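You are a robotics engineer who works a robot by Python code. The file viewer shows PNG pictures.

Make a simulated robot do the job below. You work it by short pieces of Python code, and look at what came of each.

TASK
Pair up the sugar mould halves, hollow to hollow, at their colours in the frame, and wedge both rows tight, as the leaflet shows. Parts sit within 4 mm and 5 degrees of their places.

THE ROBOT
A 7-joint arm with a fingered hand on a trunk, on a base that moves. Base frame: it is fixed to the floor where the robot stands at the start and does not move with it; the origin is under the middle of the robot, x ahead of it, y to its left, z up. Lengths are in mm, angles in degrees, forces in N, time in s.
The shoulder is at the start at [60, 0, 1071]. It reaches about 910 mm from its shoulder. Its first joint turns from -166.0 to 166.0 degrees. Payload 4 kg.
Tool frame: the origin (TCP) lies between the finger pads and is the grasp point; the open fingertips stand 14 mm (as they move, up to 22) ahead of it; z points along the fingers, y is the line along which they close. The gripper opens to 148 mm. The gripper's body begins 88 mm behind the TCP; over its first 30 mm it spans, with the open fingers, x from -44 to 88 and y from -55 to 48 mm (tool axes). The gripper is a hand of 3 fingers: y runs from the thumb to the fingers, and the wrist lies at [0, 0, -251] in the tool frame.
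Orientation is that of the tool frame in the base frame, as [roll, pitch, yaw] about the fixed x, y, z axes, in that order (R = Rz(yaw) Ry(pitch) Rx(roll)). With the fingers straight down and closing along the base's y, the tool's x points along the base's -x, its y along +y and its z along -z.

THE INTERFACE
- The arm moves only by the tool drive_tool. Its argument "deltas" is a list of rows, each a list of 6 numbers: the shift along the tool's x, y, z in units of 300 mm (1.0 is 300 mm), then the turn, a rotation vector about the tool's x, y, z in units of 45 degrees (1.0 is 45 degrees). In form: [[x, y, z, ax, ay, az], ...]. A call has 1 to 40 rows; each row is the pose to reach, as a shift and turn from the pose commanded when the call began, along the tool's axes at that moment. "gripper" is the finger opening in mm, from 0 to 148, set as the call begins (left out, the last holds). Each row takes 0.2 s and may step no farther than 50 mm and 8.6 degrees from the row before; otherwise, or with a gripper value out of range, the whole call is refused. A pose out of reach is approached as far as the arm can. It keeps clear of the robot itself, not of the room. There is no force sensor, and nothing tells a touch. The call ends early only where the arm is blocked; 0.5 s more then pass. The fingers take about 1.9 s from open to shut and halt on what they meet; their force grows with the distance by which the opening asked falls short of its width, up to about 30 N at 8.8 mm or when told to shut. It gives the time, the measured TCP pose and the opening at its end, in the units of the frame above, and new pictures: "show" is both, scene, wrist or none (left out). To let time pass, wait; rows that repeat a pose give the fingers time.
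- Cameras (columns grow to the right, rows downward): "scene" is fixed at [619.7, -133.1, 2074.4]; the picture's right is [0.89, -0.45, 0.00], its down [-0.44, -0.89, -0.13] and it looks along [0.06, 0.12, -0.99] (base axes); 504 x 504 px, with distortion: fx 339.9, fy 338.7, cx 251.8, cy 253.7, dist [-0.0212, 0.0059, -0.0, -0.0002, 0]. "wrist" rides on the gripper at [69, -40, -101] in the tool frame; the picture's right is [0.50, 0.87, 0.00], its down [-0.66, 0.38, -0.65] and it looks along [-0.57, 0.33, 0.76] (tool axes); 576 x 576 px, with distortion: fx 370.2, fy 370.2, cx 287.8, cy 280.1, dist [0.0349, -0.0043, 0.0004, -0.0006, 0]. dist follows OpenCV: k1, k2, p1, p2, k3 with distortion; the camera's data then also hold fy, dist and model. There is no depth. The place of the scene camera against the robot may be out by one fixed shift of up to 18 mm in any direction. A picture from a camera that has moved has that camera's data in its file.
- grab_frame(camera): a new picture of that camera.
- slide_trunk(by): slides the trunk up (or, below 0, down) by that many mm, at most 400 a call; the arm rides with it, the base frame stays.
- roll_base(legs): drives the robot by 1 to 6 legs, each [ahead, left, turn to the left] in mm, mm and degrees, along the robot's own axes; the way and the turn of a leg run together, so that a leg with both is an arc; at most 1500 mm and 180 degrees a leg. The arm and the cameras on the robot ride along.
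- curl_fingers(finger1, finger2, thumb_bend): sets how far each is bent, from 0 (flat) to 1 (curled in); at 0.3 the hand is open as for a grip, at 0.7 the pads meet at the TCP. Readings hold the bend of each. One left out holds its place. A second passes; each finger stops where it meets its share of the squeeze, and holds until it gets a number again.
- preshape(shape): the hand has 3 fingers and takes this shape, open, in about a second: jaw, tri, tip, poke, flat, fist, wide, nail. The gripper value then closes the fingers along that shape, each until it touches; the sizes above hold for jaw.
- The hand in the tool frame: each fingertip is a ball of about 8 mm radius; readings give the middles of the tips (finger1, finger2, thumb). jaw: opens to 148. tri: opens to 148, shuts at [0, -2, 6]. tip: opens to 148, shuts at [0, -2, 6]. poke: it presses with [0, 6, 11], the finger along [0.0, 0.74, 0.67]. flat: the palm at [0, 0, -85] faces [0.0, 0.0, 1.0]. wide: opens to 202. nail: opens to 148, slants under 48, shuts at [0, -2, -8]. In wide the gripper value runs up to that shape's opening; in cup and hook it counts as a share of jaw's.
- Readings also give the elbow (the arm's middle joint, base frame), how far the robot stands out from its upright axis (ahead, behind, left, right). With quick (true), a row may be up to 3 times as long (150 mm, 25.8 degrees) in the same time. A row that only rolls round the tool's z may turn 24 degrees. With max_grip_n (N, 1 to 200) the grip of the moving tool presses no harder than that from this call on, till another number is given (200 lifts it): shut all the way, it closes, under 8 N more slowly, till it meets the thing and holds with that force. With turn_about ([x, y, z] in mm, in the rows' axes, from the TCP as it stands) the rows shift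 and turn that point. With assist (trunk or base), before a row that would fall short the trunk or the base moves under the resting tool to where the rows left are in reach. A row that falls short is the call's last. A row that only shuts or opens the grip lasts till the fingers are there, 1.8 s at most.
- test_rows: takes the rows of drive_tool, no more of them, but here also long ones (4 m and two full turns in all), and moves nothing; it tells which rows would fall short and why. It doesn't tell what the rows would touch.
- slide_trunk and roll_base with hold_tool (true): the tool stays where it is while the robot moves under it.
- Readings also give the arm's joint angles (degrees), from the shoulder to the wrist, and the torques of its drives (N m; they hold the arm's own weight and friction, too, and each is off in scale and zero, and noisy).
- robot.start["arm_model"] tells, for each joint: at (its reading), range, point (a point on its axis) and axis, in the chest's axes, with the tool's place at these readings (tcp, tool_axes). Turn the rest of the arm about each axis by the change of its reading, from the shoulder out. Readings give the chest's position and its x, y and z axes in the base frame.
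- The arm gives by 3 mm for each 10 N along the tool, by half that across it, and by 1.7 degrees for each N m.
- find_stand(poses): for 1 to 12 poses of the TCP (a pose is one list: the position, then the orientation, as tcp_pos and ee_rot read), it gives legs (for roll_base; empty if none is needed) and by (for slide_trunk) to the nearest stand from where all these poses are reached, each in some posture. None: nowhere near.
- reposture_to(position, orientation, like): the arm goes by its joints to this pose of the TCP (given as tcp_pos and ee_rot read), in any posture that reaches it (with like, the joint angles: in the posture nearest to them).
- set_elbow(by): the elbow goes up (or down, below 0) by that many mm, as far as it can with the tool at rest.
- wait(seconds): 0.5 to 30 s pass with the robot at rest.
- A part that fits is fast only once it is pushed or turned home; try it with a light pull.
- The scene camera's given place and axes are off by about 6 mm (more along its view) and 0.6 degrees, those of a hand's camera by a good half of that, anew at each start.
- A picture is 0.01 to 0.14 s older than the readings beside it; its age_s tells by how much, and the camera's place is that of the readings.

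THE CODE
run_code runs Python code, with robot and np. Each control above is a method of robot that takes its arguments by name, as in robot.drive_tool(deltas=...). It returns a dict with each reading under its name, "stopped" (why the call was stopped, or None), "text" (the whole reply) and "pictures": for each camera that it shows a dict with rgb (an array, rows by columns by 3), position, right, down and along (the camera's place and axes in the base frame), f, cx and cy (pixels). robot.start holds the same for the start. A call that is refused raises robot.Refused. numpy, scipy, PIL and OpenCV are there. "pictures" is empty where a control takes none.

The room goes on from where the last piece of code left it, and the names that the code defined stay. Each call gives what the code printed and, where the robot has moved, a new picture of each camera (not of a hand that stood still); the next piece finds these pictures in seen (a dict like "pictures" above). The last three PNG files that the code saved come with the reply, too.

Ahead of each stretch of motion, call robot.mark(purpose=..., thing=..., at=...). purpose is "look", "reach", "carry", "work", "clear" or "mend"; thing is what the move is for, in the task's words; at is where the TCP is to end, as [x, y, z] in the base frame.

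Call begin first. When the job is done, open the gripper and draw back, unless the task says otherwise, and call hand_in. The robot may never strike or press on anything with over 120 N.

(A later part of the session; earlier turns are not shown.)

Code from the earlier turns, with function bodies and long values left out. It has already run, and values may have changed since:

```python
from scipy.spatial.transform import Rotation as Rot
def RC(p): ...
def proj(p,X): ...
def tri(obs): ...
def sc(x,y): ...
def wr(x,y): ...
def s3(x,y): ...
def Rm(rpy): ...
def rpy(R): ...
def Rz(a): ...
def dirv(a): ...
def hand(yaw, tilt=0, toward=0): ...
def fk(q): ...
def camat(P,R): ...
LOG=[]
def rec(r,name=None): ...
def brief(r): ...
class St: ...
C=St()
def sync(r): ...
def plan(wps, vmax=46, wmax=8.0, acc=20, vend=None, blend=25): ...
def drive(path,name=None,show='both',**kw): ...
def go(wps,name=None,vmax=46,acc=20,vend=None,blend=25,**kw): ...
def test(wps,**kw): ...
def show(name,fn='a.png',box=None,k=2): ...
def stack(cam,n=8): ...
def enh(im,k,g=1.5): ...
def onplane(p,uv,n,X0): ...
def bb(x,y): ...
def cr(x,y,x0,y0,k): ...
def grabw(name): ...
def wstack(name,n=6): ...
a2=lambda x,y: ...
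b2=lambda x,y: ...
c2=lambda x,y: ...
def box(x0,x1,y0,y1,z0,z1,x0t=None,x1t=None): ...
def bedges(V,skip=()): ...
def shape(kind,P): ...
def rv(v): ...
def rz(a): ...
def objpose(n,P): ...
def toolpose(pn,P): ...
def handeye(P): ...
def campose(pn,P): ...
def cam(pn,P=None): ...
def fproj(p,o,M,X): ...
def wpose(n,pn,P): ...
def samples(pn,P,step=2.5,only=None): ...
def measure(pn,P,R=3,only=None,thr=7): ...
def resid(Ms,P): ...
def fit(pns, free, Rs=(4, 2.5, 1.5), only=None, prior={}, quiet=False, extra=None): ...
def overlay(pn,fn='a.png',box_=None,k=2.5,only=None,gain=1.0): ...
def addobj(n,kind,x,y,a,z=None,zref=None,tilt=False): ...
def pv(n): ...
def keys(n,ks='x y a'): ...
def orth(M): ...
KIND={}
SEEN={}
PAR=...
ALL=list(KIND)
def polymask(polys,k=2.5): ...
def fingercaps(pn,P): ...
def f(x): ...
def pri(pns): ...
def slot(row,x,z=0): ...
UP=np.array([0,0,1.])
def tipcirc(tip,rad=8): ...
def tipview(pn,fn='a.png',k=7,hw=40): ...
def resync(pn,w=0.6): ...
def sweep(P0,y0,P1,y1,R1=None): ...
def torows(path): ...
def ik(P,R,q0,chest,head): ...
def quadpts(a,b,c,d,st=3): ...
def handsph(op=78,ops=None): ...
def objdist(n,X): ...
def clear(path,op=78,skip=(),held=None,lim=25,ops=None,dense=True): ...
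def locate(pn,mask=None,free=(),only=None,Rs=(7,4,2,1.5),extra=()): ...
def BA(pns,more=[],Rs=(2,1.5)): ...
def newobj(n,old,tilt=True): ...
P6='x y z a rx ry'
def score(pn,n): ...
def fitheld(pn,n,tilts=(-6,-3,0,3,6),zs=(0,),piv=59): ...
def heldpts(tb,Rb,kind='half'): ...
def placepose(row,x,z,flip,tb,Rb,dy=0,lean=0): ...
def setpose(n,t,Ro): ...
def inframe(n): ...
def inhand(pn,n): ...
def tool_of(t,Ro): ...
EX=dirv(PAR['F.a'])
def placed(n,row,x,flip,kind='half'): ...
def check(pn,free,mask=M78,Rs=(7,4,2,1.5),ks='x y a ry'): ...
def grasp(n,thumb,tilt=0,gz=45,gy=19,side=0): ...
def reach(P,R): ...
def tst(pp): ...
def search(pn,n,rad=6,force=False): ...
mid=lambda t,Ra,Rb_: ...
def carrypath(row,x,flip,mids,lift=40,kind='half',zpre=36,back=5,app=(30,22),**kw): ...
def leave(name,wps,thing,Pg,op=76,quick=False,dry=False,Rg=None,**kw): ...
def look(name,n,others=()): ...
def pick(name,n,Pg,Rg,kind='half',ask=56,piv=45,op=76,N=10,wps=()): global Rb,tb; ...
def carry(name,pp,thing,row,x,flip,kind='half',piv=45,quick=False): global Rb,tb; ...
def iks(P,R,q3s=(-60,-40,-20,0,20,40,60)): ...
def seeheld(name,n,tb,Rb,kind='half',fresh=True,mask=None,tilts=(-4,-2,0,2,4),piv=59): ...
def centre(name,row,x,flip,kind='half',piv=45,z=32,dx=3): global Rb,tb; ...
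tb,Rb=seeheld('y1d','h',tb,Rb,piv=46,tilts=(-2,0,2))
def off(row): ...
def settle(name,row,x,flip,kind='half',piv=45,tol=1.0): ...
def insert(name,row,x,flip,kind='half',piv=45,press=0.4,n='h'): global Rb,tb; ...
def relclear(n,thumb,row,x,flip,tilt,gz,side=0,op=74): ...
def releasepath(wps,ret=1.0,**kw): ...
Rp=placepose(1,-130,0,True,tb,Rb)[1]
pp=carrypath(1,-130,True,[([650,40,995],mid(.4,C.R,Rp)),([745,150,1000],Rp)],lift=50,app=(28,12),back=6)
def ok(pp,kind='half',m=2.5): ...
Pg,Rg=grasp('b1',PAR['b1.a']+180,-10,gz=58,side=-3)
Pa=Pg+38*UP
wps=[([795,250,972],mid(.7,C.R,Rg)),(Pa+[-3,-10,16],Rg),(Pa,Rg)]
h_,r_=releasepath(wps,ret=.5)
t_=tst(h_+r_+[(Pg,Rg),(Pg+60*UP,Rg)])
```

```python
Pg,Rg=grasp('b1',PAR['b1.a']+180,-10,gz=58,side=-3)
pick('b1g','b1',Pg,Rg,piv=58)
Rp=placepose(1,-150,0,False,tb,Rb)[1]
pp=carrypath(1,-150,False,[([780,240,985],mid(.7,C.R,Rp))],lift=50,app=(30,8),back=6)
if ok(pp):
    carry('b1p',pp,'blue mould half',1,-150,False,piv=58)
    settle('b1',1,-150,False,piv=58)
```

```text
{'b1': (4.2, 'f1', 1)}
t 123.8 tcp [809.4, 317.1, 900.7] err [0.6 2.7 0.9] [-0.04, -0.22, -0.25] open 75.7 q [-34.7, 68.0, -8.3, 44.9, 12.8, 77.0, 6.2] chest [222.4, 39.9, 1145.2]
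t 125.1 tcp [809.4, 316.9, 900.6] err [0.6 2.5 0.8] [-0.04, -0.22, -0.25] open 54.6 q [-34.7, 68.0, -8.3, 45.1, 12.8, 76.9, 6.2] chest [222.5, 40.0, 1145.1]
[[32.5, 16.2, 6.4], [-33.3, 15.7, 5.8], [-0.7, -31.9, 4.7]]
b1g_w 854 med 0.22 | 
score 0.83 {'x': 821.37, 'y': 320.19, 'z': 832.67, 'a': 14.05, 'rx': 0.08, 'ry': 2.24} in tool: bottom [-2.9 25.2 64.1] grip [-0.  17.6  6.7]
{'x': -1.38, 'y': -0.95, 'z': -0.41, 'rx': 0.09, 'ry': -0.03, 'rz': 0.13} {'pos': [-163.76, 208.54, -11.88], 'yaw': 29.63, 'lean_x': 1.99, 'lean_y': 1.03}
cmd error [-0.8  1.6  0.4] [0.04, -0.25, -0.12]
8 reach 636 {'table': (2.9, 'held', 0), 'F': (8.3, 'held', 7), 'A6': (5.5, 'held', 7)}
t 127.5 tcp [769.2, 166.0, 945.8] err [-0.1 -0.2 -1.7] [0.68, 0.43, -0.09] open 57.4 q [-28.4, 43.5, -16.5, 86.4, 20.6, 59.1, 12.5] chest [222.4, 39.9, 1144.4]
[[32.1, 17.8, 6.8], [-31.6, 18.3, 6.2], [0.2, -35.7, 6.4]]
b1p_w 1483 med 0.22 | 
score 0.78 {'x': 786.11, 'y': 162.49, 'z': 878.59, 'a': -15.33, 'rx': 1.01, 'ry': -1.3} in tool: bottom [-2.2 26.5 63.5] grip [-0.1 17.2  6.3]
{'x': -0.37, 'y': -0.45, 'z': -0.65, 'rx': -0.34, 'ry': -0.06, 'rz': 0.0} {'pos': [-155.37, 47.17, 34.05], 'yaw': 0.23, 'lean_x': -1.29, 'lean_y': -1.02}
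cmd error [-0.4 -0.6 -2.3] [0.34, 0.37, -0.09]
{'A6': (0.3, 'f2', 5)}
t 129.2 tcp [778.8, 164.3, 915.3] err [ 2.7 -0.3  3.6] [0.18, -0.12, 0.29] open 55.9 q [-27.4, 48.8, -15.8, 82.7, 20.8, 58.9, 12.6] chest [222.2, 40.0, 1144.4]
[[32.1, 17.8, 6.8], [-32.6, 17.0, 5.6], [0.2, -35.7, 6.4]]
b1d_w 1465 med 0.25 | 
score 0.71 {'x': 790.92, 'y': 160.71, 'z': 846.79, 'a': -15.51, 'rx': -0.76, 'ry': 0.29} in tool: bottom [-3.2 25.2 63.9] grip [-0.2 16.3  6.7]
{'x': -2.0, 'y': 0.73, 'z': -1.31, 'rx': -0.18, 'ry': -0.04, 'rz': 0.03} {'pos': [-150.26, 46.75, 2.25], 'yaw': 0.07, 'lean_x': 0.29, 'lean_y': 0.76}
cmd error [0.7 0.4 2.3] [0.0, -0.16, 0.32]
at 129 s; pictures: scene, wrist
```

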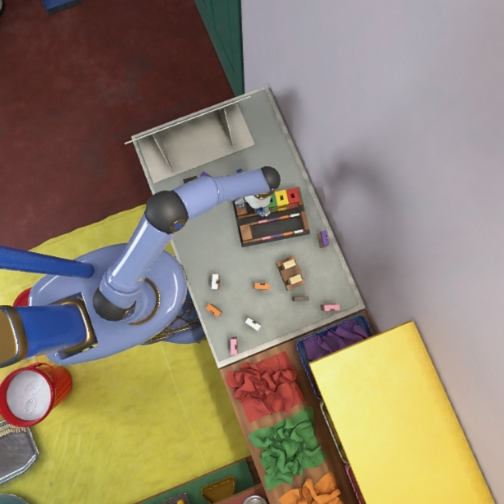

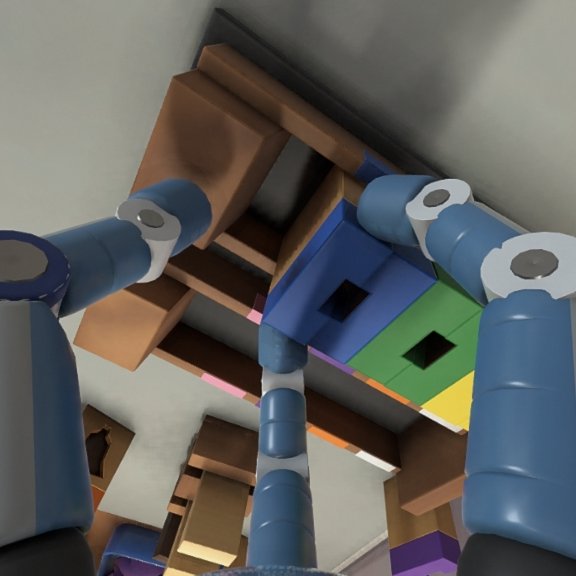

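```python
def setdown(lim=1.2):
    z=inframe('h')['pos'][2]
    if z>lim: drive([(C.P-(z-0.4)*UP,C.R)])
setdown()
placed('A7',1,-150.5,False)
def goto(name,n,thumb,tilt,gz,mids,thing,side=0,gy=19,ret=1.0,up=None,wmax=8,op=76):
    global Pg,Rg
    Pg,Rg=grasp(n,thumb(),tilt,gz=gz,side=side,gy=gy)
    H=PAR['sH'] if KIND[n]=='spacer' else 70
    Pa=Pg+(up or (H-gz+24))*UP
    wps=[(p,(mid(t,C.R,Rg) if np.isscalar(t) else t)) for p,t in mids]+[(Pa+22*UP,Rg),(Pa,Rg)]
    head,rest=releasepath(wps,ret=ret,wmax=wmax);cl=clear(head+rest+[(Pg,Rg)],op,lim=18);rc=max(reach(*x_) for x_ in rest+[(Pg,Rg)])
    print(len(rest),'reach',rc,cl)
    bad=[k for k,v in cl.items() if v[0]<(2 if (v[2]<4 or k==n) else 8)]
    if bad or rc>650: print('NOT DRIVEN',bad);return False
    robot.mark(purpose='reach',thing=thing,at=np.round(Pg).tolist())
    r=drive(head+rest,name,gripper=op,**({'quick':True} if wmax>8.5 else {}));assert not r['stopped']
    look(name,n);Pg,Rg=grasp(n,thumb(),tilt,gz=gz,side=side,gy=gy);return score(name+'_w',n)>0.5
goto('w1a','w1',lambda:PAR['w1.a'],15,43,[([700,40,985],.35),([620,-150,975],.9)],'white mould half',gy=20.5,ret=.5,wmax=11)
```

```text
t 129.9 tcp [776.6, 163.4, 913.5] err [-0.2 -1.6  1.4] [0.18, 0.04, -0.03] open 56.1 q [-27.4, 48.9, -15.8, 83.0, 20.9, 58.5, 12.4] chest [222.3, 40.0, 1144.4]
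16 reach 542 {'table': (16.8, 'th', 19), 'F': (10.3, 'th', 0), 'w1': (4.9, 'f2', 19), 'A5': (14.4, 'f2', 0), 'A6': (4.1, 'f2', 0), 'A7': (3.9, 'f2', 2)}
t 134.6 tcp [603.7, -202.1, 929.5] err [1.4 0.5 2.4] [-0.14, 0.04, -0.04] open 76.2 q [-19.0, 47.1, -55.4, 111.5, 31.7, 49.7, 94.1] chest [221.5, 40.8, 1145.7]
w1a_w 830 med 0.19 | 
w1 score 0.69 {'x': 583.57, 'y': -212.96, 'a': 28.94} -> {'x': 583.49, 'y': -212.81, 'a': 29.09} {'x': -1.28, 'y': -1.76, 'z': -0.57, 'rx': -0.0, 'ry': -0.02, 'rz': 0.02}
cmd error [ 0.2 -1.2  1.8] [-0.14, 0.02, -0.03]
at 135 s; pictures: scene, wrist
```

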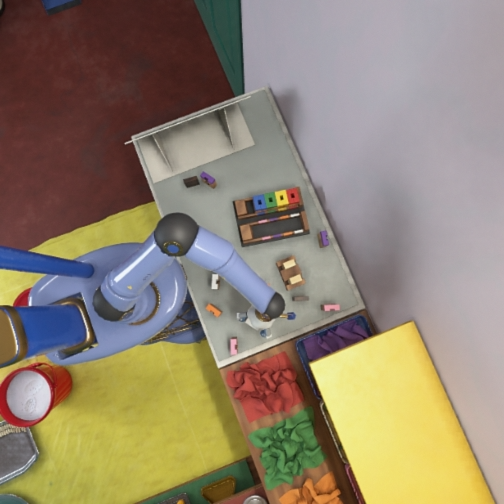

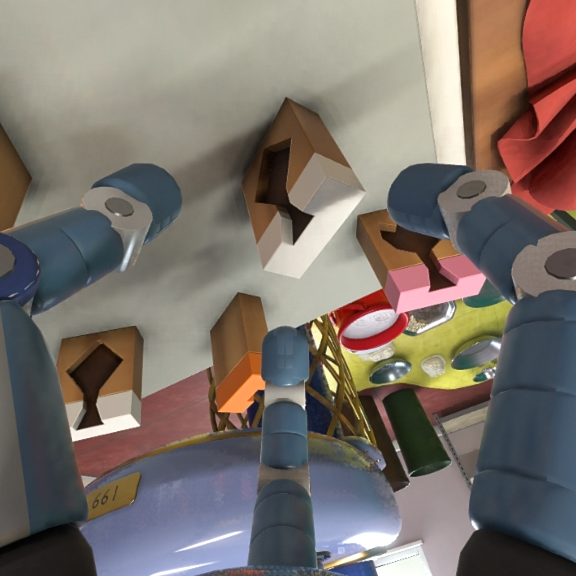

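```python
print(LOG[-1]['elbow'])
pick('w1g','w1',Pg,Rg,piv=43)
Rp=placepose(-1,-10,0,True,tb,Rb)[1]
pp=carrypath(-1,-10,True,[([640,-150,985],mid(.25,C.R,Rp)),([790,-20,980],mid(.9,C.R,Rp))],lift=50,app=(26,22),back=7,wmax=11)
if ok(pp):
    carry('w1p',pp,'white mould half',-1,-10,True,piv=43,quick=True)
    settle('w1',-1,-10.3,True,piv=43)
```

```text
[539.9, 63.6, 1356.2]
{'w1': (4.3, 'f2', 1)}
t 135.8 tcp [601.9, -201.3, 877.2] err [-0.2  1.1  1.1] [-0.05, 0.09, -0.39] open 76.2 q [-15.5, 52.3, -49.6, 112.0, 36.4, 43.8, 92.6] chest [221.6, 40.9, 1145.6]
t 137.1 tcp [602.0, -201.4, 877.6] err [-0.1  1.   1.5] [-0.22, -0.01, -0.19] open 55.5 q [-15.6, 52.2, -49.6, 112.0, 36.4, 43.8, 92.6] chest [221.6, 40.9, 1145.7]
[[33.7, 17.0, 5.5], [-33.1, 17.8, 6.0], [0.5, -33.0, 5.6]]
w1g_w 330 med 0.20 | 
score 0.61 {'x': 584.28, 'y': -211.47, 'z': 833.4, 'a': 30.74, 'rx': -0.24, 'ry': 0.52} in tool: bottom [ 0.7  8.1 47.2] grip [ 0.6 18.9  5.6]
{'x': -0.5, 'y': 0.34, 'z': -0.76, 'rx': 0.08, 'ry': 0.02, 'rz': 0.1} {'pos': [-249.38, -367.25, -11.14], 'yaw': 46.32, 'lean_x': 0.18, 'lean_y': 0.54}
cmd error [-0.6  1.4  0.7] [-0.14, 0.01, -0.09]
17 reach 535 {'table': (3.8, 'held', 0), 'F': (7.1, 'held', 16)}
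t 141.2 tcp [878.2, 39.8, 924.7] err [ 3.1 -0.2  0.5] [0.02, -0.04, 0.02] open 55.9 q [-18.9, 47.3, -16.4, 84.7, 11.5, 35.9, 12.4] chest [221.6, 40.9, 1145.3]
[[32.7, 18.1, 5.6], [-31.9, 18.0, 7.1], [0.2, -35.5, 6.7]]
w1p_w 857 med 0.30 | 
score 0.71 {'x': 897.02, 'y': 33.81, 'z': 881.19, 'a': 163.97, 'rx': 0.87, 'ry': 1.5} in tool: bottom [ 0.   8.2 47.4] grip [ 0.6 17.9  5.5]
{'x': -0.15, 'y': 0.01, 'z': 0.26, 'rx': -0.04, 'ry': -0.07, 'rz': -0.09} {'pos': [-13.98, -47.01, 36.65], 'yaw': -0.44, 'lean_x': -1.5, 'lean_y': 0.88}
cmd error [ 2.9 -0.2  0.8] [-0.01, -0.12, -0.07]
{'F': (-1.7, 'f1', 5)}
t 142.8 tcp [879.2, 38.6, 889.7] err [-3.7  1.   0.7] [0.05, 0.25, 0.05] open 56.0 q [-16.5, 51.8, -14.2, 82.5, 12.7, 34.8, 10.6] chest [221.5, 40.9, 1145.3]
[[32.7, 18.1, 5.6], [-30.8, 17.6, 5.4], [0.2, -35.5, 6.7]]
w1d_w 883 med 0.24 | 
score 0.73 {'x': 897.44, 'y': 34.77, 'z': 845.87, 'a': 164.13, 'rx': -0.13, 'ry': 0.24} in tool: bottom [ 0.7  7.6 46.3] grip [ 1.  17.1  4.4]
{'x': 0.83, 'y': 0.27, 'z': -0.44, 'rx': -0.11, 'ry': -0.15, 'rz': -0.05} {'pos': [-13.84, -45.97, 1.32], 'yaw': -0.29, 'lean_x': -0.24, 'lean_y': -0.13}
cmd error [-2.8  1.2  0.2] [-0.06, 0.1, 0.0]
at 143 s; pictures: scene, wrist
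```

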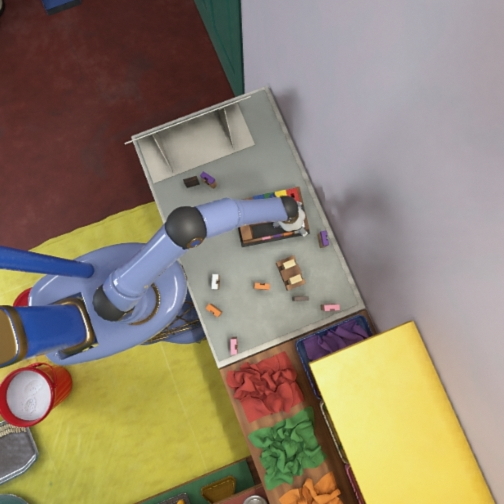

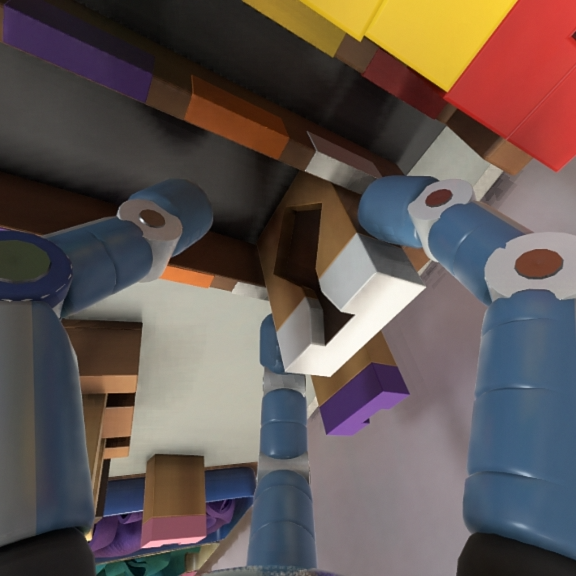

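```python
r=drive([(C.P+1.5*EX,C.R),(C.P+2.8*EX-0.7*UP,C.R)])
tb,Rb=seeheld('w1e','h',tb,Rb,piv=43,tilts=(-2,0,2));resync('w1e_w',1.0)
d=inframe('h')
if abs(d['lean_x'])<2.5:
    placed('B0',-1,-10.3,True)
    print(goto('w2a','w2',lambda:PAR['w2.a']+180,8,45,[([740,10,975],.5)],'white mould half',ret=1.5))
```

```text
t 143.6 tcp [883.1, 37.8, 890.2] err [ 0.4 -0.3  1.6] [-0.01, 0.08, 0.05] open 55.6 q [-16.3, 52.2, -14.1, 81.8, 12.7, 34.9, 10.5] chest [221.4, 40.3, 1144.9]
w1e_w 908 med 0.24 | 
score 0.68 {'x': 897.68, 'y': 34.57, 'z': 846.19, 'a': 164.19, 'rx': -0.07, 'ry': -2.07} in tool: bottom [ 0.5  5.2 45.2] grip [ 1.  16.5  3.7]
{'x': -0.42, 'y': 0.26, 'z': -1.18, 'rx': 0.03, 'ry': -0.24, 'rz': 0.02} {'pos': [-13.55, -46.09, 1.64], 'yaw': -0.23, 'lean_x': 2.07, 'lean_y': -0.07}
cmd error [-0.  -0.1  0.5] [0.02, -0.16, 0.06]
11 reach 537 {'F': (-2.5, 'f1', 0), 'w2': (4.9, 'f2', 14), 'A0': (5.8, 'f1', 0), 'A1': (10.7, 'f1', 2), 'B0': (4.5, 'f1', 3)}
NOT DRIVEN ['F']
False
at 144 s; pictures: scene, wrist
```

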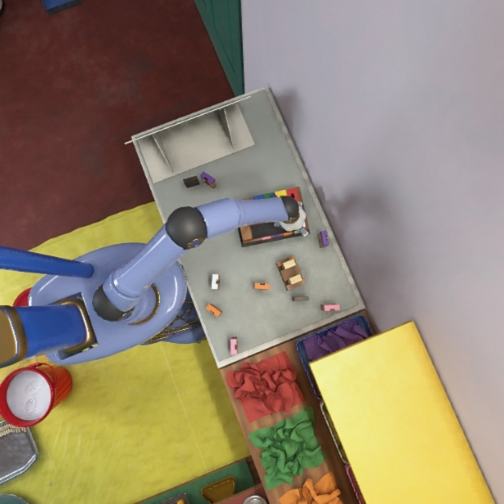

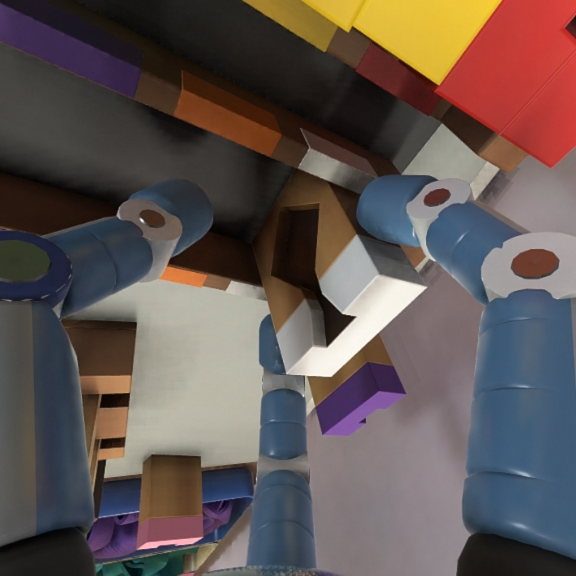

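```python
r=drive([(C.P-3*EX,C.R)])
p=slot(-1,-13.5);PAR['B0.x'],PAR['B0.y']=p[:2]
Pg,Rg=grasp('w2',PAR['w2.a']+180,8,gz=45);Pa=Pg+49*UP
wps=[([740,10,975],mid(.5,C.R,Rg)),(Pa+22*UP,Rg),(Pa,Rg)]
r=leave('w2a',wps,'white mould half',Pg,Rg=Rg,op=74,ret=1.2)
look('w2a','w2');Pg,Rg=grasp('w2',PAR['w2.a']+180,8,gz=45)
```

```text
t 144.3 tcp [881.5, 38.7, 888.4] err [ 1.7 -0.2 -0.6] [-0.06, 0.15, -0.02] open 54.7 q [-16.4, 51.8, -14.0, 82.6, 12.8, 34.3, 10.5] chest [221.7, 40.3, 1144.9]
11 reach 536 {'F': (-0.2, 'f1', 0), 'w2': (4.0, 'f1', 14), 'A0': (6.3, 'f1', 0), 'A1': (9.8, 'f1', 1), 'B0': (3.6, 'f1', 3)}
t 147.9 tcp [564.2, -12.9, 955.7] err [49.4 -0.3 25.8] [0.12, -0.41, 1.38] open 73.4 q [-24.0, 7.1, -26.2, 146.9, 0.8, 18.9, 20.4] chest [221.9, 40.1, 1144.9]
w2a_w 839 med 0.18 | 
w2 score 0.75 {'x': 531.85, 'y': -22.41, 'a': -29.89} -> {'x': 532.06, 'y': -22.31, 'a': -29.8} {'x': -0.27, 'y': 0.47, 'z': -0.87, 'rx': -0.11, 'ry': -0.05, 'rz': -0.04}
cmd error [49.1  0.2 24.9] [0.0, -0.46, 1.34]
at 148 s; pictures: scene, wrist
```

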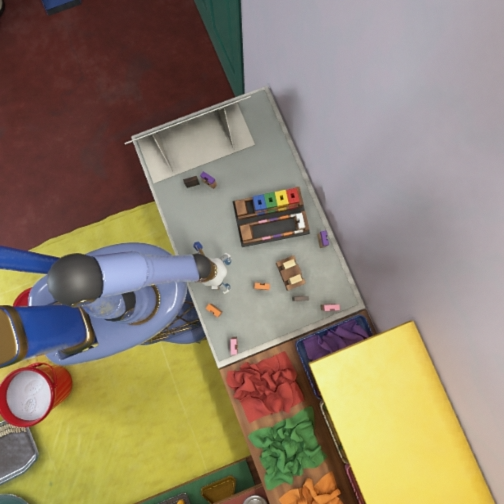

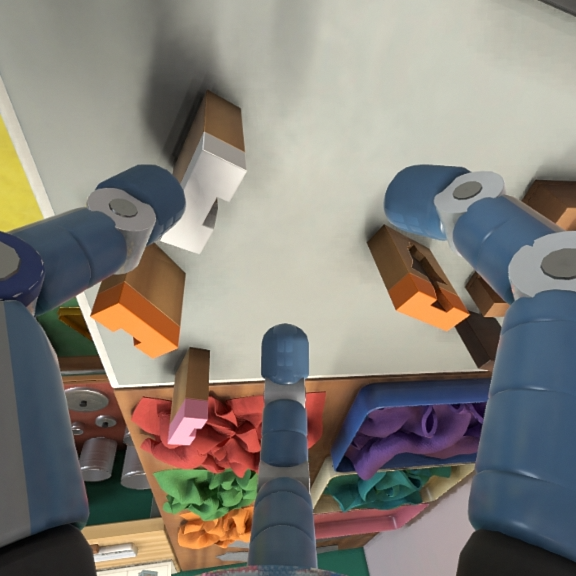

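```python
print(r['text'][:400]);print(reach(C.P,C.R))
for tilt,side in[(-10,0),(-12,5),(-15,0),(-15,6)]:
    Pg,Rg=grasp('w2',PAR['w2.a']+180,tilt,gz=46,side=side);t_,R_=objpose('w2',PAR);tb1,Rb1=Rg.T@(t_-Pg),Rg.T@R_
    Pp,Rp=placepose(-1,-30,0,False,tb1,Rb1)
    seq=[(Pg+50*UP,Rg),(Pg+20*UP,Rg),(Pg,Rg),(Pg+60*UP,Rg),(np.array([700,20,990.]),Rp),(Pp+60*UP-20*EX,Rp),(Pp+36*UP-5*EX,Rp),(Pp,Rp)]
    print(tilt,side,reach(Pg,Rg),reach(Pp,Rp),clear([(Pp,Rp)],74,dense=False,lim=12),tst(seq))
```

```text
time_s: 147.9
tcp_pos: [564.2, -12.9, 955.7]
ee_rot: [171.7, -0.3, 61.5]
opening: 73.4
shape: jaw
bend: [0.5, 0.5, 0.5]
fingertips: [[39.1, 23.2, 5.6], [-39.5, 22.4, 5.9], [-0.1, -44.7, 6.1]]
joint angles: [-24.0, 7.1, -26.2, 146.9, 0.8, 18.9, 20.4]
joint torques: [-0.34, -7.68, -0.19, -4.36, 0.02, -0.04, -0.01]
elbow: [357.2, 44.0, 1469.2]
out of reach, approached as far as the arm can: row 12 (r
259
-10 0 282 625 {'F': (9.1, 'f2', 0), 'A0': (5.3, 'f1', 0), 'A1': (6.8, 'f1', 0), 'B0': (4.4, 'f2', 0)} every row is in reach
-12 5 297 640 {'F': (5.7, 'f1', 0), 'A0': (1.1, 'f1', 0), 'A1': (3.8, 'f1', 0), 'B0': (4.2, 'f1', 0)} every row is in reach
-15 0 303 646 {'F': (8.8, 'f1', 0), 'A0': (4.6, 'f1', 0), 'A1': (7.3, 'f1', 0), 'B0': (4.4, 'f1', 0)} every row is in reach
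-15 6 311 654 {'F': (4.8, 'f1', 0), 'A0': (0.5, 'f1', 0), 'A1': (4.2, 'f1', 0), 'B0': (4.1, 'f1', 0)} every row is in reach
at 148 s; pictures: scene, wrist
```

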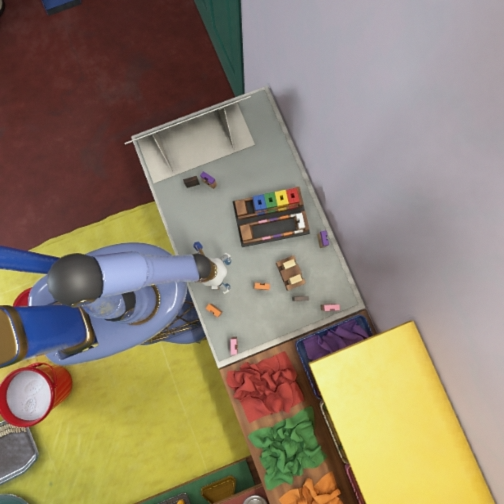

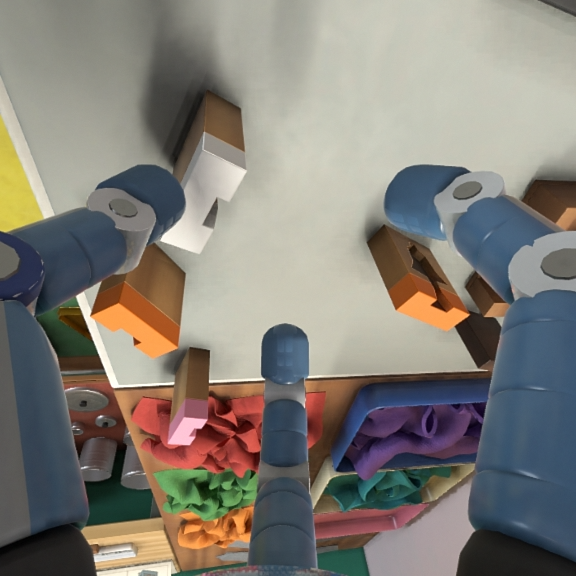

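```python
t=robot.test_rows(deltas=[[0,0,0,0,0,0]])['text'];print(t)
print(np.array(LOG[-1]['fingertips'])@C.R.T+C.P)
```

```text
every row is in reach
fingertips at the last pose, as now bent (base frame): [[605.0, 13.0, 952.0], [567.0, -55.0, 952.0], [527.0, 11.0, 942.0]]
[[603.5  10.6 952.8]
 [565.3 -58.1 952.1]
 [525.8   8.2 942.3]]
at 148 s; pictures: scene, wrist
```

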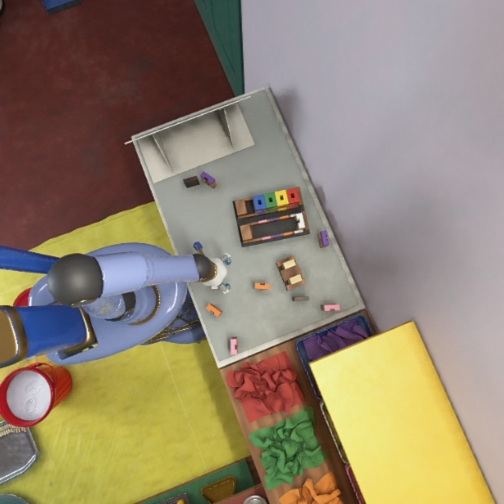

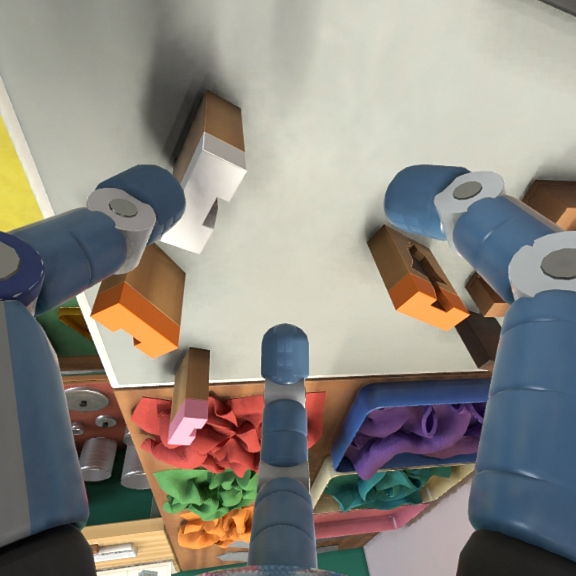

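```python
Pg,Rg=grasp('w2',PAR['w2.a']+180,-11,gz=46);Pa=Pg+42*UP
robot.mark(purpose='reach',thing='white mould half',at=np.round(Pg).tolist())
pp=plan([(Pa+[12,0,14],Rg),(Pa,Rg)],vmax=34,vend=14,acc=16);print(clear(pp,74),[reach(*x) for x in pp])
r=drive(pp,'w2b');look('w2b','w2');Pg,Rg=grasp('w2',PAR['w2.a']+180,-11,gz=46)
```

```text
{'w2': (12.8, 'f2', 4)} [265, 277, 291, 295, 288]
t 149.5 tcp [518.7, -11.5, 929.0] err [ 1.8  2.1 -1.1] [0.0, 0.0, 0.1] open 73.5 q [-14.5, 17.3, -24.9, 141.0, 17.2, 35.2, -1.1] chest [222.3, 40.7, 1145.1]
w2b_w 533 med 0.13 | 
w2 score 0.77 {'x': 532.06, 'y': -22.31, 'a': -29.8} -> {'x': 531.97, 'y': -22.04, 'a': -29.8} {'x': -0.29, 'y': -0.25, 'z': 0.49, 'rx': -0.04, 'ry': -0.1, 'rz': 0.15}
cmd error [ 1.5  1.9 -0.6] [-0.04, -0.1, 0.25]
at 150 s; pictures: scene, wrist
```

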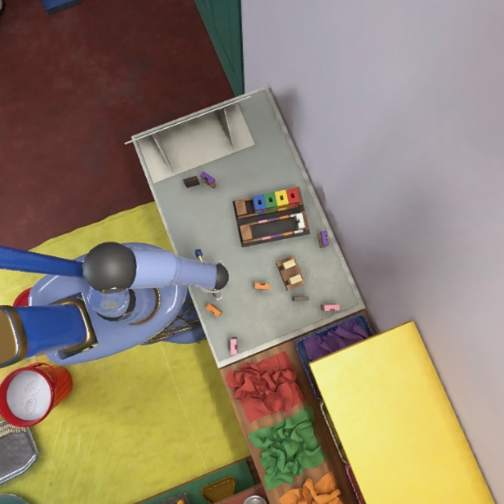

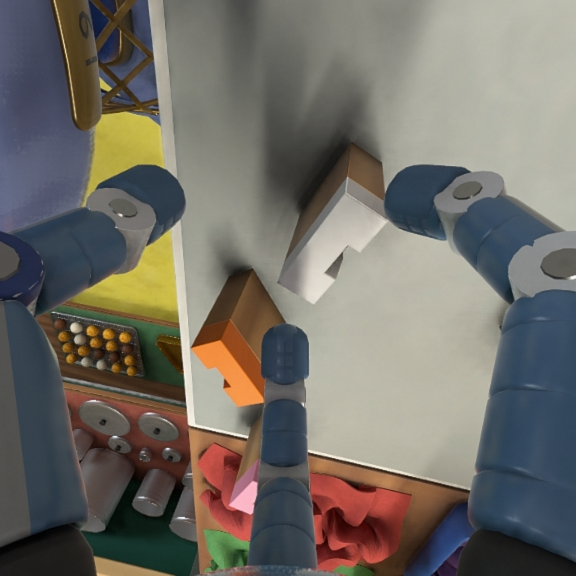

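```python
pick('w2g','w2',Pg,Rg,piv=46,op=74)
Rp=placepose(-1,-30,0,False,tb,Rb)[1]
pp=carrypath(-1,-30,False,[([590,-10,975],mid(.3,C.R,Rp)),([760,30,985],Rp)],lift=45,app=(26,22),back=10)
print(min(reach(*x) for x in pp))
if ok(pp):
    carry('w2p',pp,'white mould half',-1,-30,False,piv=46)
    SEEN['w2p_w']=list(ALL)+['h'];fit(['w2p_w'],keys('B0','x y a ry'),Rs=(6,3,1.5),only=['B0']);print('B0',score('w2p_w','B0'),inframe('B0'))
```

```text
{'w2': (2.8, 'f2', 1)}
t 150.6 tcp [515.3, -12.1, 887.2] err [-1.5  1.2 -0.9] [0.21, 0.57, -0.31] open 73.5 q [-9.4, 25.3, -19.8, 141.6, 24.5, 27.9, -7.8] chest [222.2, 40.6, 1145.2]
t 151.9 tcp [515.5, -12.1, 887.6] err [-1.3  1.2 -0.5] [0.21, 0.57, -0.31] open 55.1 q [-9.4, 25.2, -19.8, 141.6, 24.4, 28.0, -7.8] chest [222.3, 40.7, 1145.2]
[[32.5, 16.9, 6.2], [-33.2, 16.5, 5.6], [0.6, -34.9, 5.7]]
w2g_w 280 med 0.14 | 
score 0.62 {'x': 542.98, 'y': -33.03, 'z': 831.46, 'a': -30.15, 'rx': -1.86, 'ry': -14.84} in tool: bottom [-4.3 46.1 49. ] grip [-2.9 25.8  7.7]
{'x': -1.07, 'y': 0.65, 'z': 0.94, 'rx': -0.11, 'ry': -0.22, 'rz': 0.08} {'pos': [-337.07, -206.45, -13.08], 'yaw': -14.32, 'lean_x': -13.74, 'lean_y': 5.48}
cmd error [-2.3  1.9  0.4] [0.11, 0.35, -0.22]
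12 reach 677 {'wall': (3.9, 'wrist', 11), 'table': (-1.3, 'held', 0), 'F': (8.3, 'held', 11), 'B0': (6.6, 'held', 11)}
285
t 154.9 tcp [838.2, 51.6, 959.1] err [-15.4   3.2  14.2] [-0.07, 0.13, -0.23] open 55.6 q [-5.5, 78.8, -12.8, 16.4, 20.0, 110.5, 12.9] chest [222.4, 40.7, 1145.2]
[[31.7, 17.6, 5.9], [-31.7, 18.6, 6.0], [0.0, -36.6, 6.1]]
w2p_w 1939 med 0.31 | 
score 0.63 {'x': 857.15, 'y': 52.28, 'z': 892.27, 'a': -15.82, 'rx': 6.91, 'ry': 0.34} in tool: bottom [ 4.2 46.6 51.9] grip [-0.1 26.5 10.7]
{'x': -0.73, 'y': 0.0, 'z': 0.21, 'rx': -0.13, 'ry': 0.05, 'rz': 0.12} {'pos': [-57.35, -39.92, 47.72], 'yaw': -0.22, 'lean_x': 0.31, 'lean_y': -6.9}
cmd error [-16.1   3.2  14.4] [-0.2, 0.18, -0.11]
w2p_w 123 med 0.14 | 
B0 0.771621158237055 {'pos': [-12.0, -47.23, 0.0], 'yaw': -0.07, 'lean_x': 0.09, 'lean_y': -0.0}
at 155 s; pictures: scene, wrist
```

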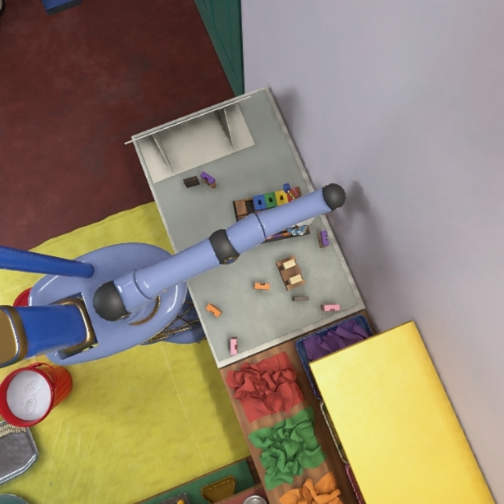

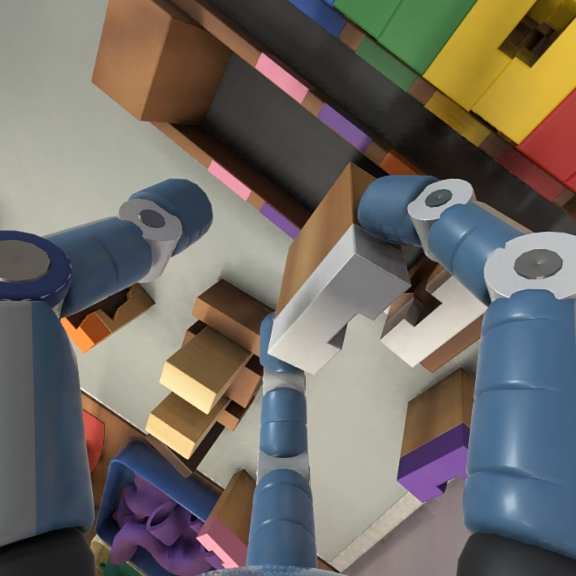

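```python
Pg,Rg=grasp('w2',PAR['w2.a']+180,-11,gz=46);t_,R_=objpose('w2',PAR);tb0,Rb0=Rg.T@(t_-Pg),Rg.T@R_;print(tb0)
pn='w2p_w';T,R=toolpose(pn,PAR)
res=[]
for dy in(-2,0):
  for ln in(-4,-2,0,2,4):
    Ro=R@Rb0@rv([0,ln,0]);g=T+R@[0,19+dy,6];setpose('h',g-Ro@[0,0,46],Ro)
    fit([pn],keys('h',P6),Rs=(4,2,1.5),only=['h'],quiet=True);res.append((score(pn,'h'),objpose('h',PAR)));print(dy,ln,round(res[-1][0],2),inhand(pn,'h')[0])
setpose('h',*max(res,key=lambda x:x[0])[1]);tb,Rb=inhand(pn,'h');print(inframe('h'))
overlay(pn,k=4,box_=(220,120,500,400))
```

```text
[ 0.  27.8 51.2]
-2 -4 0.1 [-4.1 33.8 67.6]
-2 -2 0.38 [-1.1 28.3 57.1]
-2 0 0.37 [-0.6 27.7 55.3]
-2 2 0.37 [-0.5 27.5 54.7]
-2 4 0.16 [ 0.8 22.8 50.4]
0 -4 0.19 [ 0.3 30.4 50.4]
0 -2 0.21 [ 0.4 29.2 50.6]
0 0 0.32 [-0.4 27.4 54.8]
0 2 0.36 [ 0.3 26.5 52.1]
0 4 0.59 [ 0.7 25.9 50.7]
{'pos': [-75.32, -43.59, 57.91], 'yaw': 0.51, 'lean_x': 18.85, 'lean_y': -2.07}
at 155 s; pictures: a.png
```

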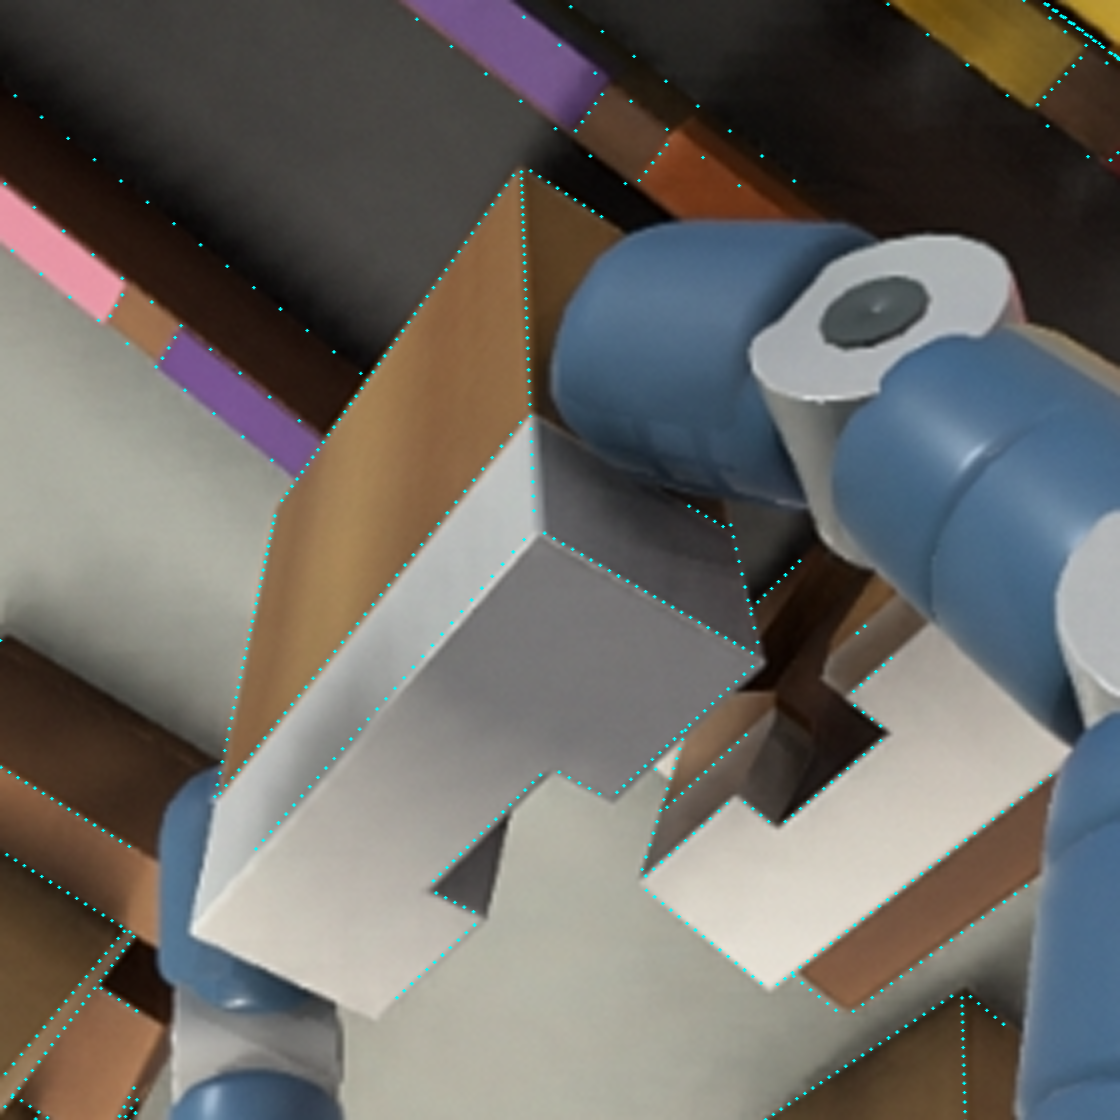

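```python
def fitheld(pn,n,tilts=(-6,-3,0,3,6),zs=(0,),piv=59,gy=18.5):
    base={k:PAR[k] for k in keys(n,P6)};best=None;t0,Ro0=objpose(n,PAR);T,R=toolpose(pn,PAR);g0=R.T@(t0+Ro0@[0,0,piv]-T)
    for d in tilts:
      for dz in zs:
        g=t0+Ro0@[0,0,piv];R2=Ro0@rv([0,d,0]);setpose(n,g-R2@[0,0,piv]+[0,0,dz],R2)
        try:
            fit([pn],keys(n,P6),Rs=(6,3,2,1.5,1.5),only=[n],quiet=True);sc_=score(pn,n)
        except Exception: continue
        t,Ro=objpose(n,PAR);dg=np.linalg.norm(R.T@(t+Ro@[0,0,piv]-T)-g0);da=np.degrees(Rot.from_matrix(Ro0.T@Ro).magnitude())
        v=sc_-0.08*max(0,dg-4)-0.05*max(0,da-6)
        if best is None or v>best[0]: best=(v,{k:PAR[k] for k in base},sc_,dg,da)
    PAR.update(best[1]);t,Ro=objpose(n,PAR);C.good=best[0]>0.5
    print('score %.2f (%.2f) moved %.1f mm %.1f deg'%(best[2],best[0],best[3],best[4]),'in tool: bottom',R.T@(t-T),'grip',R.T@(t+Ro@[0,0,piv]-T))
    return R.T@(t-T),R.T@Ro
tb,Rb=fitheld(pn,'h',tilts=(-1,0,1),piv=46);print(inframe('h'))
def ok(pp,kind='half',m=2.5):
    cl=clear(pp,56,held=heldpts(tb,Rb,kind),lim=18);rc=[reach(*x) for x in pp]
    good=C.good and all(v[0]>m for k,v in cl.items() if k!='table') and max(rc)<652 and min(rc)>268
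    if not good: print('NOT OK',C.good,cl,min(rc),max(rc))
    return good
Pp,Rp=placepose(-1,-38,35,False,tb,Rb)
pp=plan([(Pp+12*UP-12*EX,Rp),(Pp,Rp)],vmax=36,acc=14,vend=10,blend=8);print(clear(pp,56,held=heldpts(tb,Rb),lim=18),[reach(*x) for x in pp])
if ok(pp):
    robot.mark(purpose='mend',thing='white mould half',at=Pp.round().tolist())
    r=drive(pp);tb,Rb=seeheld('w2r','h',tb,Rb,piv=46);resync('w2r_w',1.0)
```

```text
score 0.75 (0.75) moved 0.4 mm 0.3 deg in tool: bottom [ 0.8 25.8 50.4] grip [ 0.4 20.3  4.7]
{'pos': [-75.32, -43.51, 58.25], 'yaw': 0.36, 'lean_x': 19.15, 'lean_y': -2.03}
{'F': (7.3, 'held', 4), 'B0': (6.1, 'held', 4)} [652, 630, 606, 597, 603]
NOT OK True {'F': (7.3, 'held', 4), 'B0': (6.1, 'held', 4)} 597 652
at 155 s; pictures: none, as the robot has not moved
```

```python
robot.mark(purpose='mend',thing='white mould half',at=Pp.round().tolist())
r=drive(pp);tb,Rb=seeheld('w2r','h',tb,Rb,piv=46);resync('w2r_w',1.0)
```

```text
t 156.4 tcp [855.8, 43.2, 930.4] err [ 0.9 -2.  -2.2] [0.35, -0.19, -0.21] open 55.7 q [-14.7, 57.5, -18.2, 61.9, 17.9, 69.8, 6.6] chest [222.3, 39.8, 1143.9]
w2r_w 1604 med 0.24 | 
score 0.78 (0.78) moved 0.4 mm 1.2 deg in tool: bottom [ 0.  25.6 50.3] grip [ 0.2 20.8  4.6]
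{'x': -0.86, 'y': 0.39, 'z': 0.04, 'rx': -0.06, 'ry': -0.04, 'rz': 0.16} {'pos': [-37.57, -49.03, 32.94], 'yaw': -0.61, 'lean_x': 0.64, 'lean_y': 0.44}
cmd error [ 0.1 -1.6 -2.2] [0.29, -0.22, -0.05]
at 156 s; pictures: scene, wrist
```

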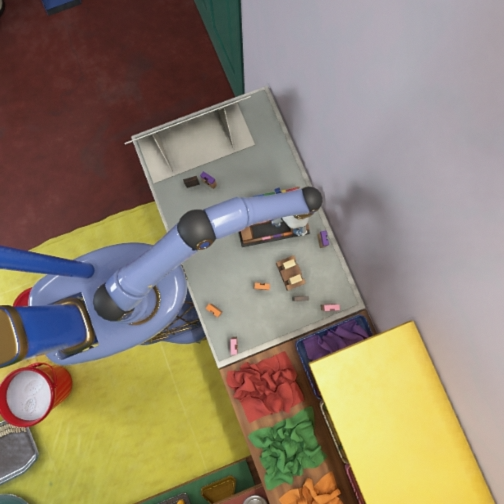

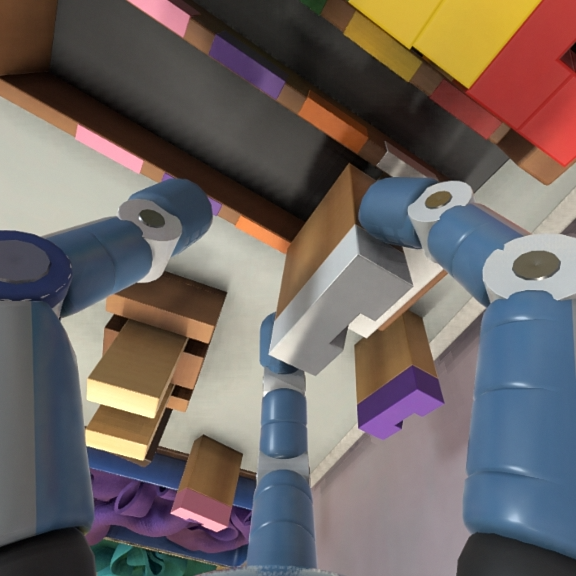

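```python
centre('w2q',-1,-32,False,piv=46,z=31,dx=3.5)
e,d=off(-1)
if abs(e)<1.5 and C.good:
    pp=[placepose(-1,x,z,False,tb,Rb) for x,z in[(-35,25),(-34.5,14),(-34,5),(-32,2.8),(-29.3,2.2),(-29.3,0.6)]]
    r=drive(pp);tb,Rb=seeheld('w2d','h',tb,Rb,piv=46,tilts=(-2,0,2));resync('w2d_w',1.0)
    fit(['w2d_w'],keys('B0','x y a ry'),Rs=(4,2,1.5),only=['B0']);print('B0',score('w2d_w','B0'),inframe('B0'))
```

```text
t 157.2 tcp [857.8, 44.1, 929.1] err [ 1.  -0.5  0.8] [-0.06, 0.11, -0.17] open 55.7 q [-14.6, 57.6, -18.0, 61.9, 18.0, 69.0, 6.1] chest [222.3, 39.8, 1143.9]
w2q_w 1513 med 0.22 | 
score 0.77 (0.77) moved 0.0 mm 0.2 deg in tool: bottom [ 0.1 25.5 50.4] grip [ 0.3 20.7  4.6]
{'x': -0.07, 'y': 0.34, 'z': -0.11, 'rx': 0.02, 'ry': -0.03, 'rz': 0.04} {'pos': [-34.71, -46.89, 31.66], 'yaw': 0.02, 'lean_x': 0.17, 'lean_y': 0.02}
cmd error [ 1.  -0.1  0.7] [-0.05, 0.08, -0.13]
t 158.7 tcp [862.8, 42.8, 899.8] err [ 0.  -0.1  1.9] [0.01, 0.19, -0.02] open 55.7 q [-13.9, 61.1, -17.3, 60.3, 18.4, 67.0, 5.9] chest [222.2, 39.9, 1143.9]
w2d_w 1389 med 0.25 | 
score 0.75 (0.75) moved 1.3 mm 0.5 deg in tool: bottom [ 0.3 24.6 49.8] grip [ 0.8 19.7  4.1]
{'x': -0.63, 'y': 0.05, 'z': -0.75, 'rx': 0.03, 'ry': 0.01, 'rz': 0.02} {'pos': [-30.83, -47.03, 2.38], 'yaw': 0.23, 'lean_x': -0.03, 'lean_y': 0.4}
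cmd error [-0.6 -0.1  1.2] [0.05, 0.2, 0.0]
w2d_w 124 med 0.12 | 
B0 0.7259852675460524 {'pos': [-9.5, -47.23, 0.0], 'yaw': 0.42, 'lean_x': -0.68, 'lean_y': -0.0}
at 159 s; pictures: scene, wrist
```

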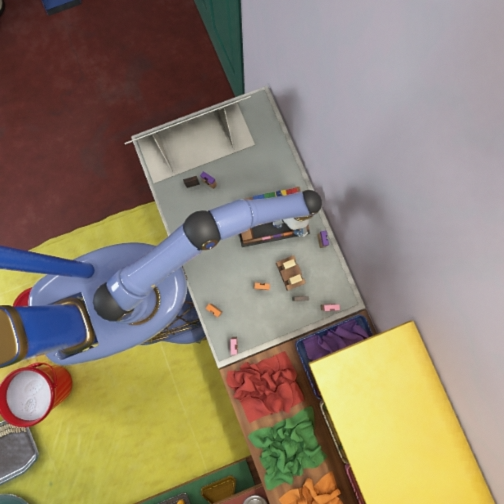

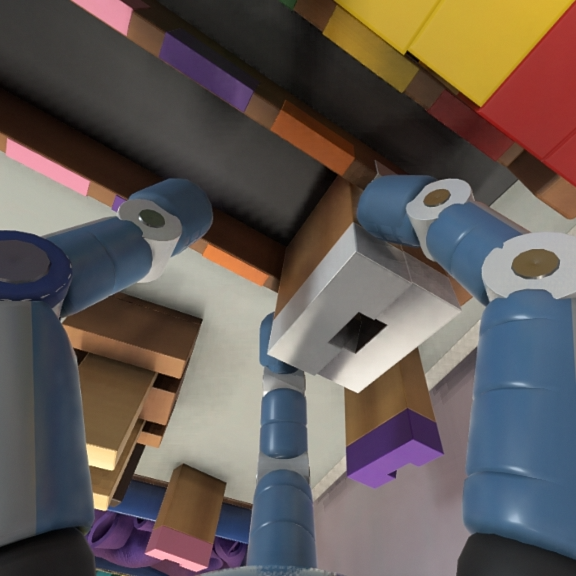

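```python
setdown()
p=slot(-1,-10.1);PAR['B0.x'],PAR['B0.y']=p[:2];PAR['B0.ry']=0.;PAR['B0.a']=PAR['F.a']+180
placed('B1',-1,-30.3,False)
def goto(name,n,thumb,tilt,gz,mids,thing,side=0,gy=19,ret=1.0,up=None,wmax=8,op=76):
    global Pg,Rg
    Pg,Rg=grasp(n,thumb(),tilt,gz=gz,side=side,gy=gy)
    H=PAR['sH'] if KIND[n]=='spacer' else 70
    Pa=Pg+(up or (H-gz+24))*UP
    wps=[(p,(mid(t,C.R,Rg) if np.isscalar(t) else t)) for p,t in mids]+[(Pa+22*UP,Rg),(Pa,Rg)]
    head,rest=releasepath(wps,ret=ret,wmax=wmax);cl=clear(head+rest+[(Pg,Rg)],op,lim=18);rc=[reach(*x_) for x_ in rest+[(Pg,Rg)]]
    print(len(rest),'reach',min(rc),max(rc),cl)
    bad=[k for k,v in cl.items() if v[0]<(2 if (v[2]<4 or k==n) else 8)]
    if bad or max(rc)>650 or min(rc)<272: print('NOT DRIVEN',bad);return False
    robot.mark(purpose='reach',thing=thing,at=np.round(Pg).tolist())
    r=drive(head+rest,name,gripper=op,**({'quick':True} if wmax>8.5 else {}));assert not r['stopped']
    look(name,n);Pg,Rg=grasp(n,thumb(),tilt,gz=gz,side=side,gy=gy);return score(name+'_w',n)>0.5
print(goto('o2a','o2',lambda:PAR['o2.a'],8,45,[([770,-10,985],.35)],'orange mould half',wmax=10,op=74))
```

```text
t 159.4 tcp [864.2, 42.9, 897.7] err [2.  0.  0.6] [-0.03, -0.01, -0.02] open 55.7 q [-13.9, 61.2, -17.3, 60.5, 18.4, 66.7, 5.9] chest [222.2, 39.8, 1143.9]
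14 reach 431 601 {'F': (7.9, 'f2', 0), 'o2': (4.0, 'f1', 17), 'A0': (5.7, 'f1', 0), 'A1': (6.4, 'f1', 0), 'A2': (13.8, 'f1', 2), 'B0': (6.2, 'f1', 0), 'B1': (3.5, 'f1', 3)}
t 163.9 tcp [684.2, -94.8, 928.6] err [ 1.8  0.4 -1.3] [-0.02, -0.22, 0.29] open 73.6 q [-28.9, 41.8, -47.6, 111.2, 32.0, 44.6, 80.8] chest [222.1, 40.2, 1145.0]
o2a_w 496 med 0.16 | 
o2 score 0.67 {'x': 672.02, 'y': -111.86, 'a': 58.21} -> {'x': 671.15, 'y': -111.52, 'a': 58.43} {'x': -1.07, 'y': -1.13, 'z': -0.46, 'rx': 0.14, 'ry': 0.05, 'rz': -0.06}
cmd error [ 0.8 -0.8 -1.8] [0.12, -0.17, 0.22]
True
at 164 s; pictures: scene, wrist
```

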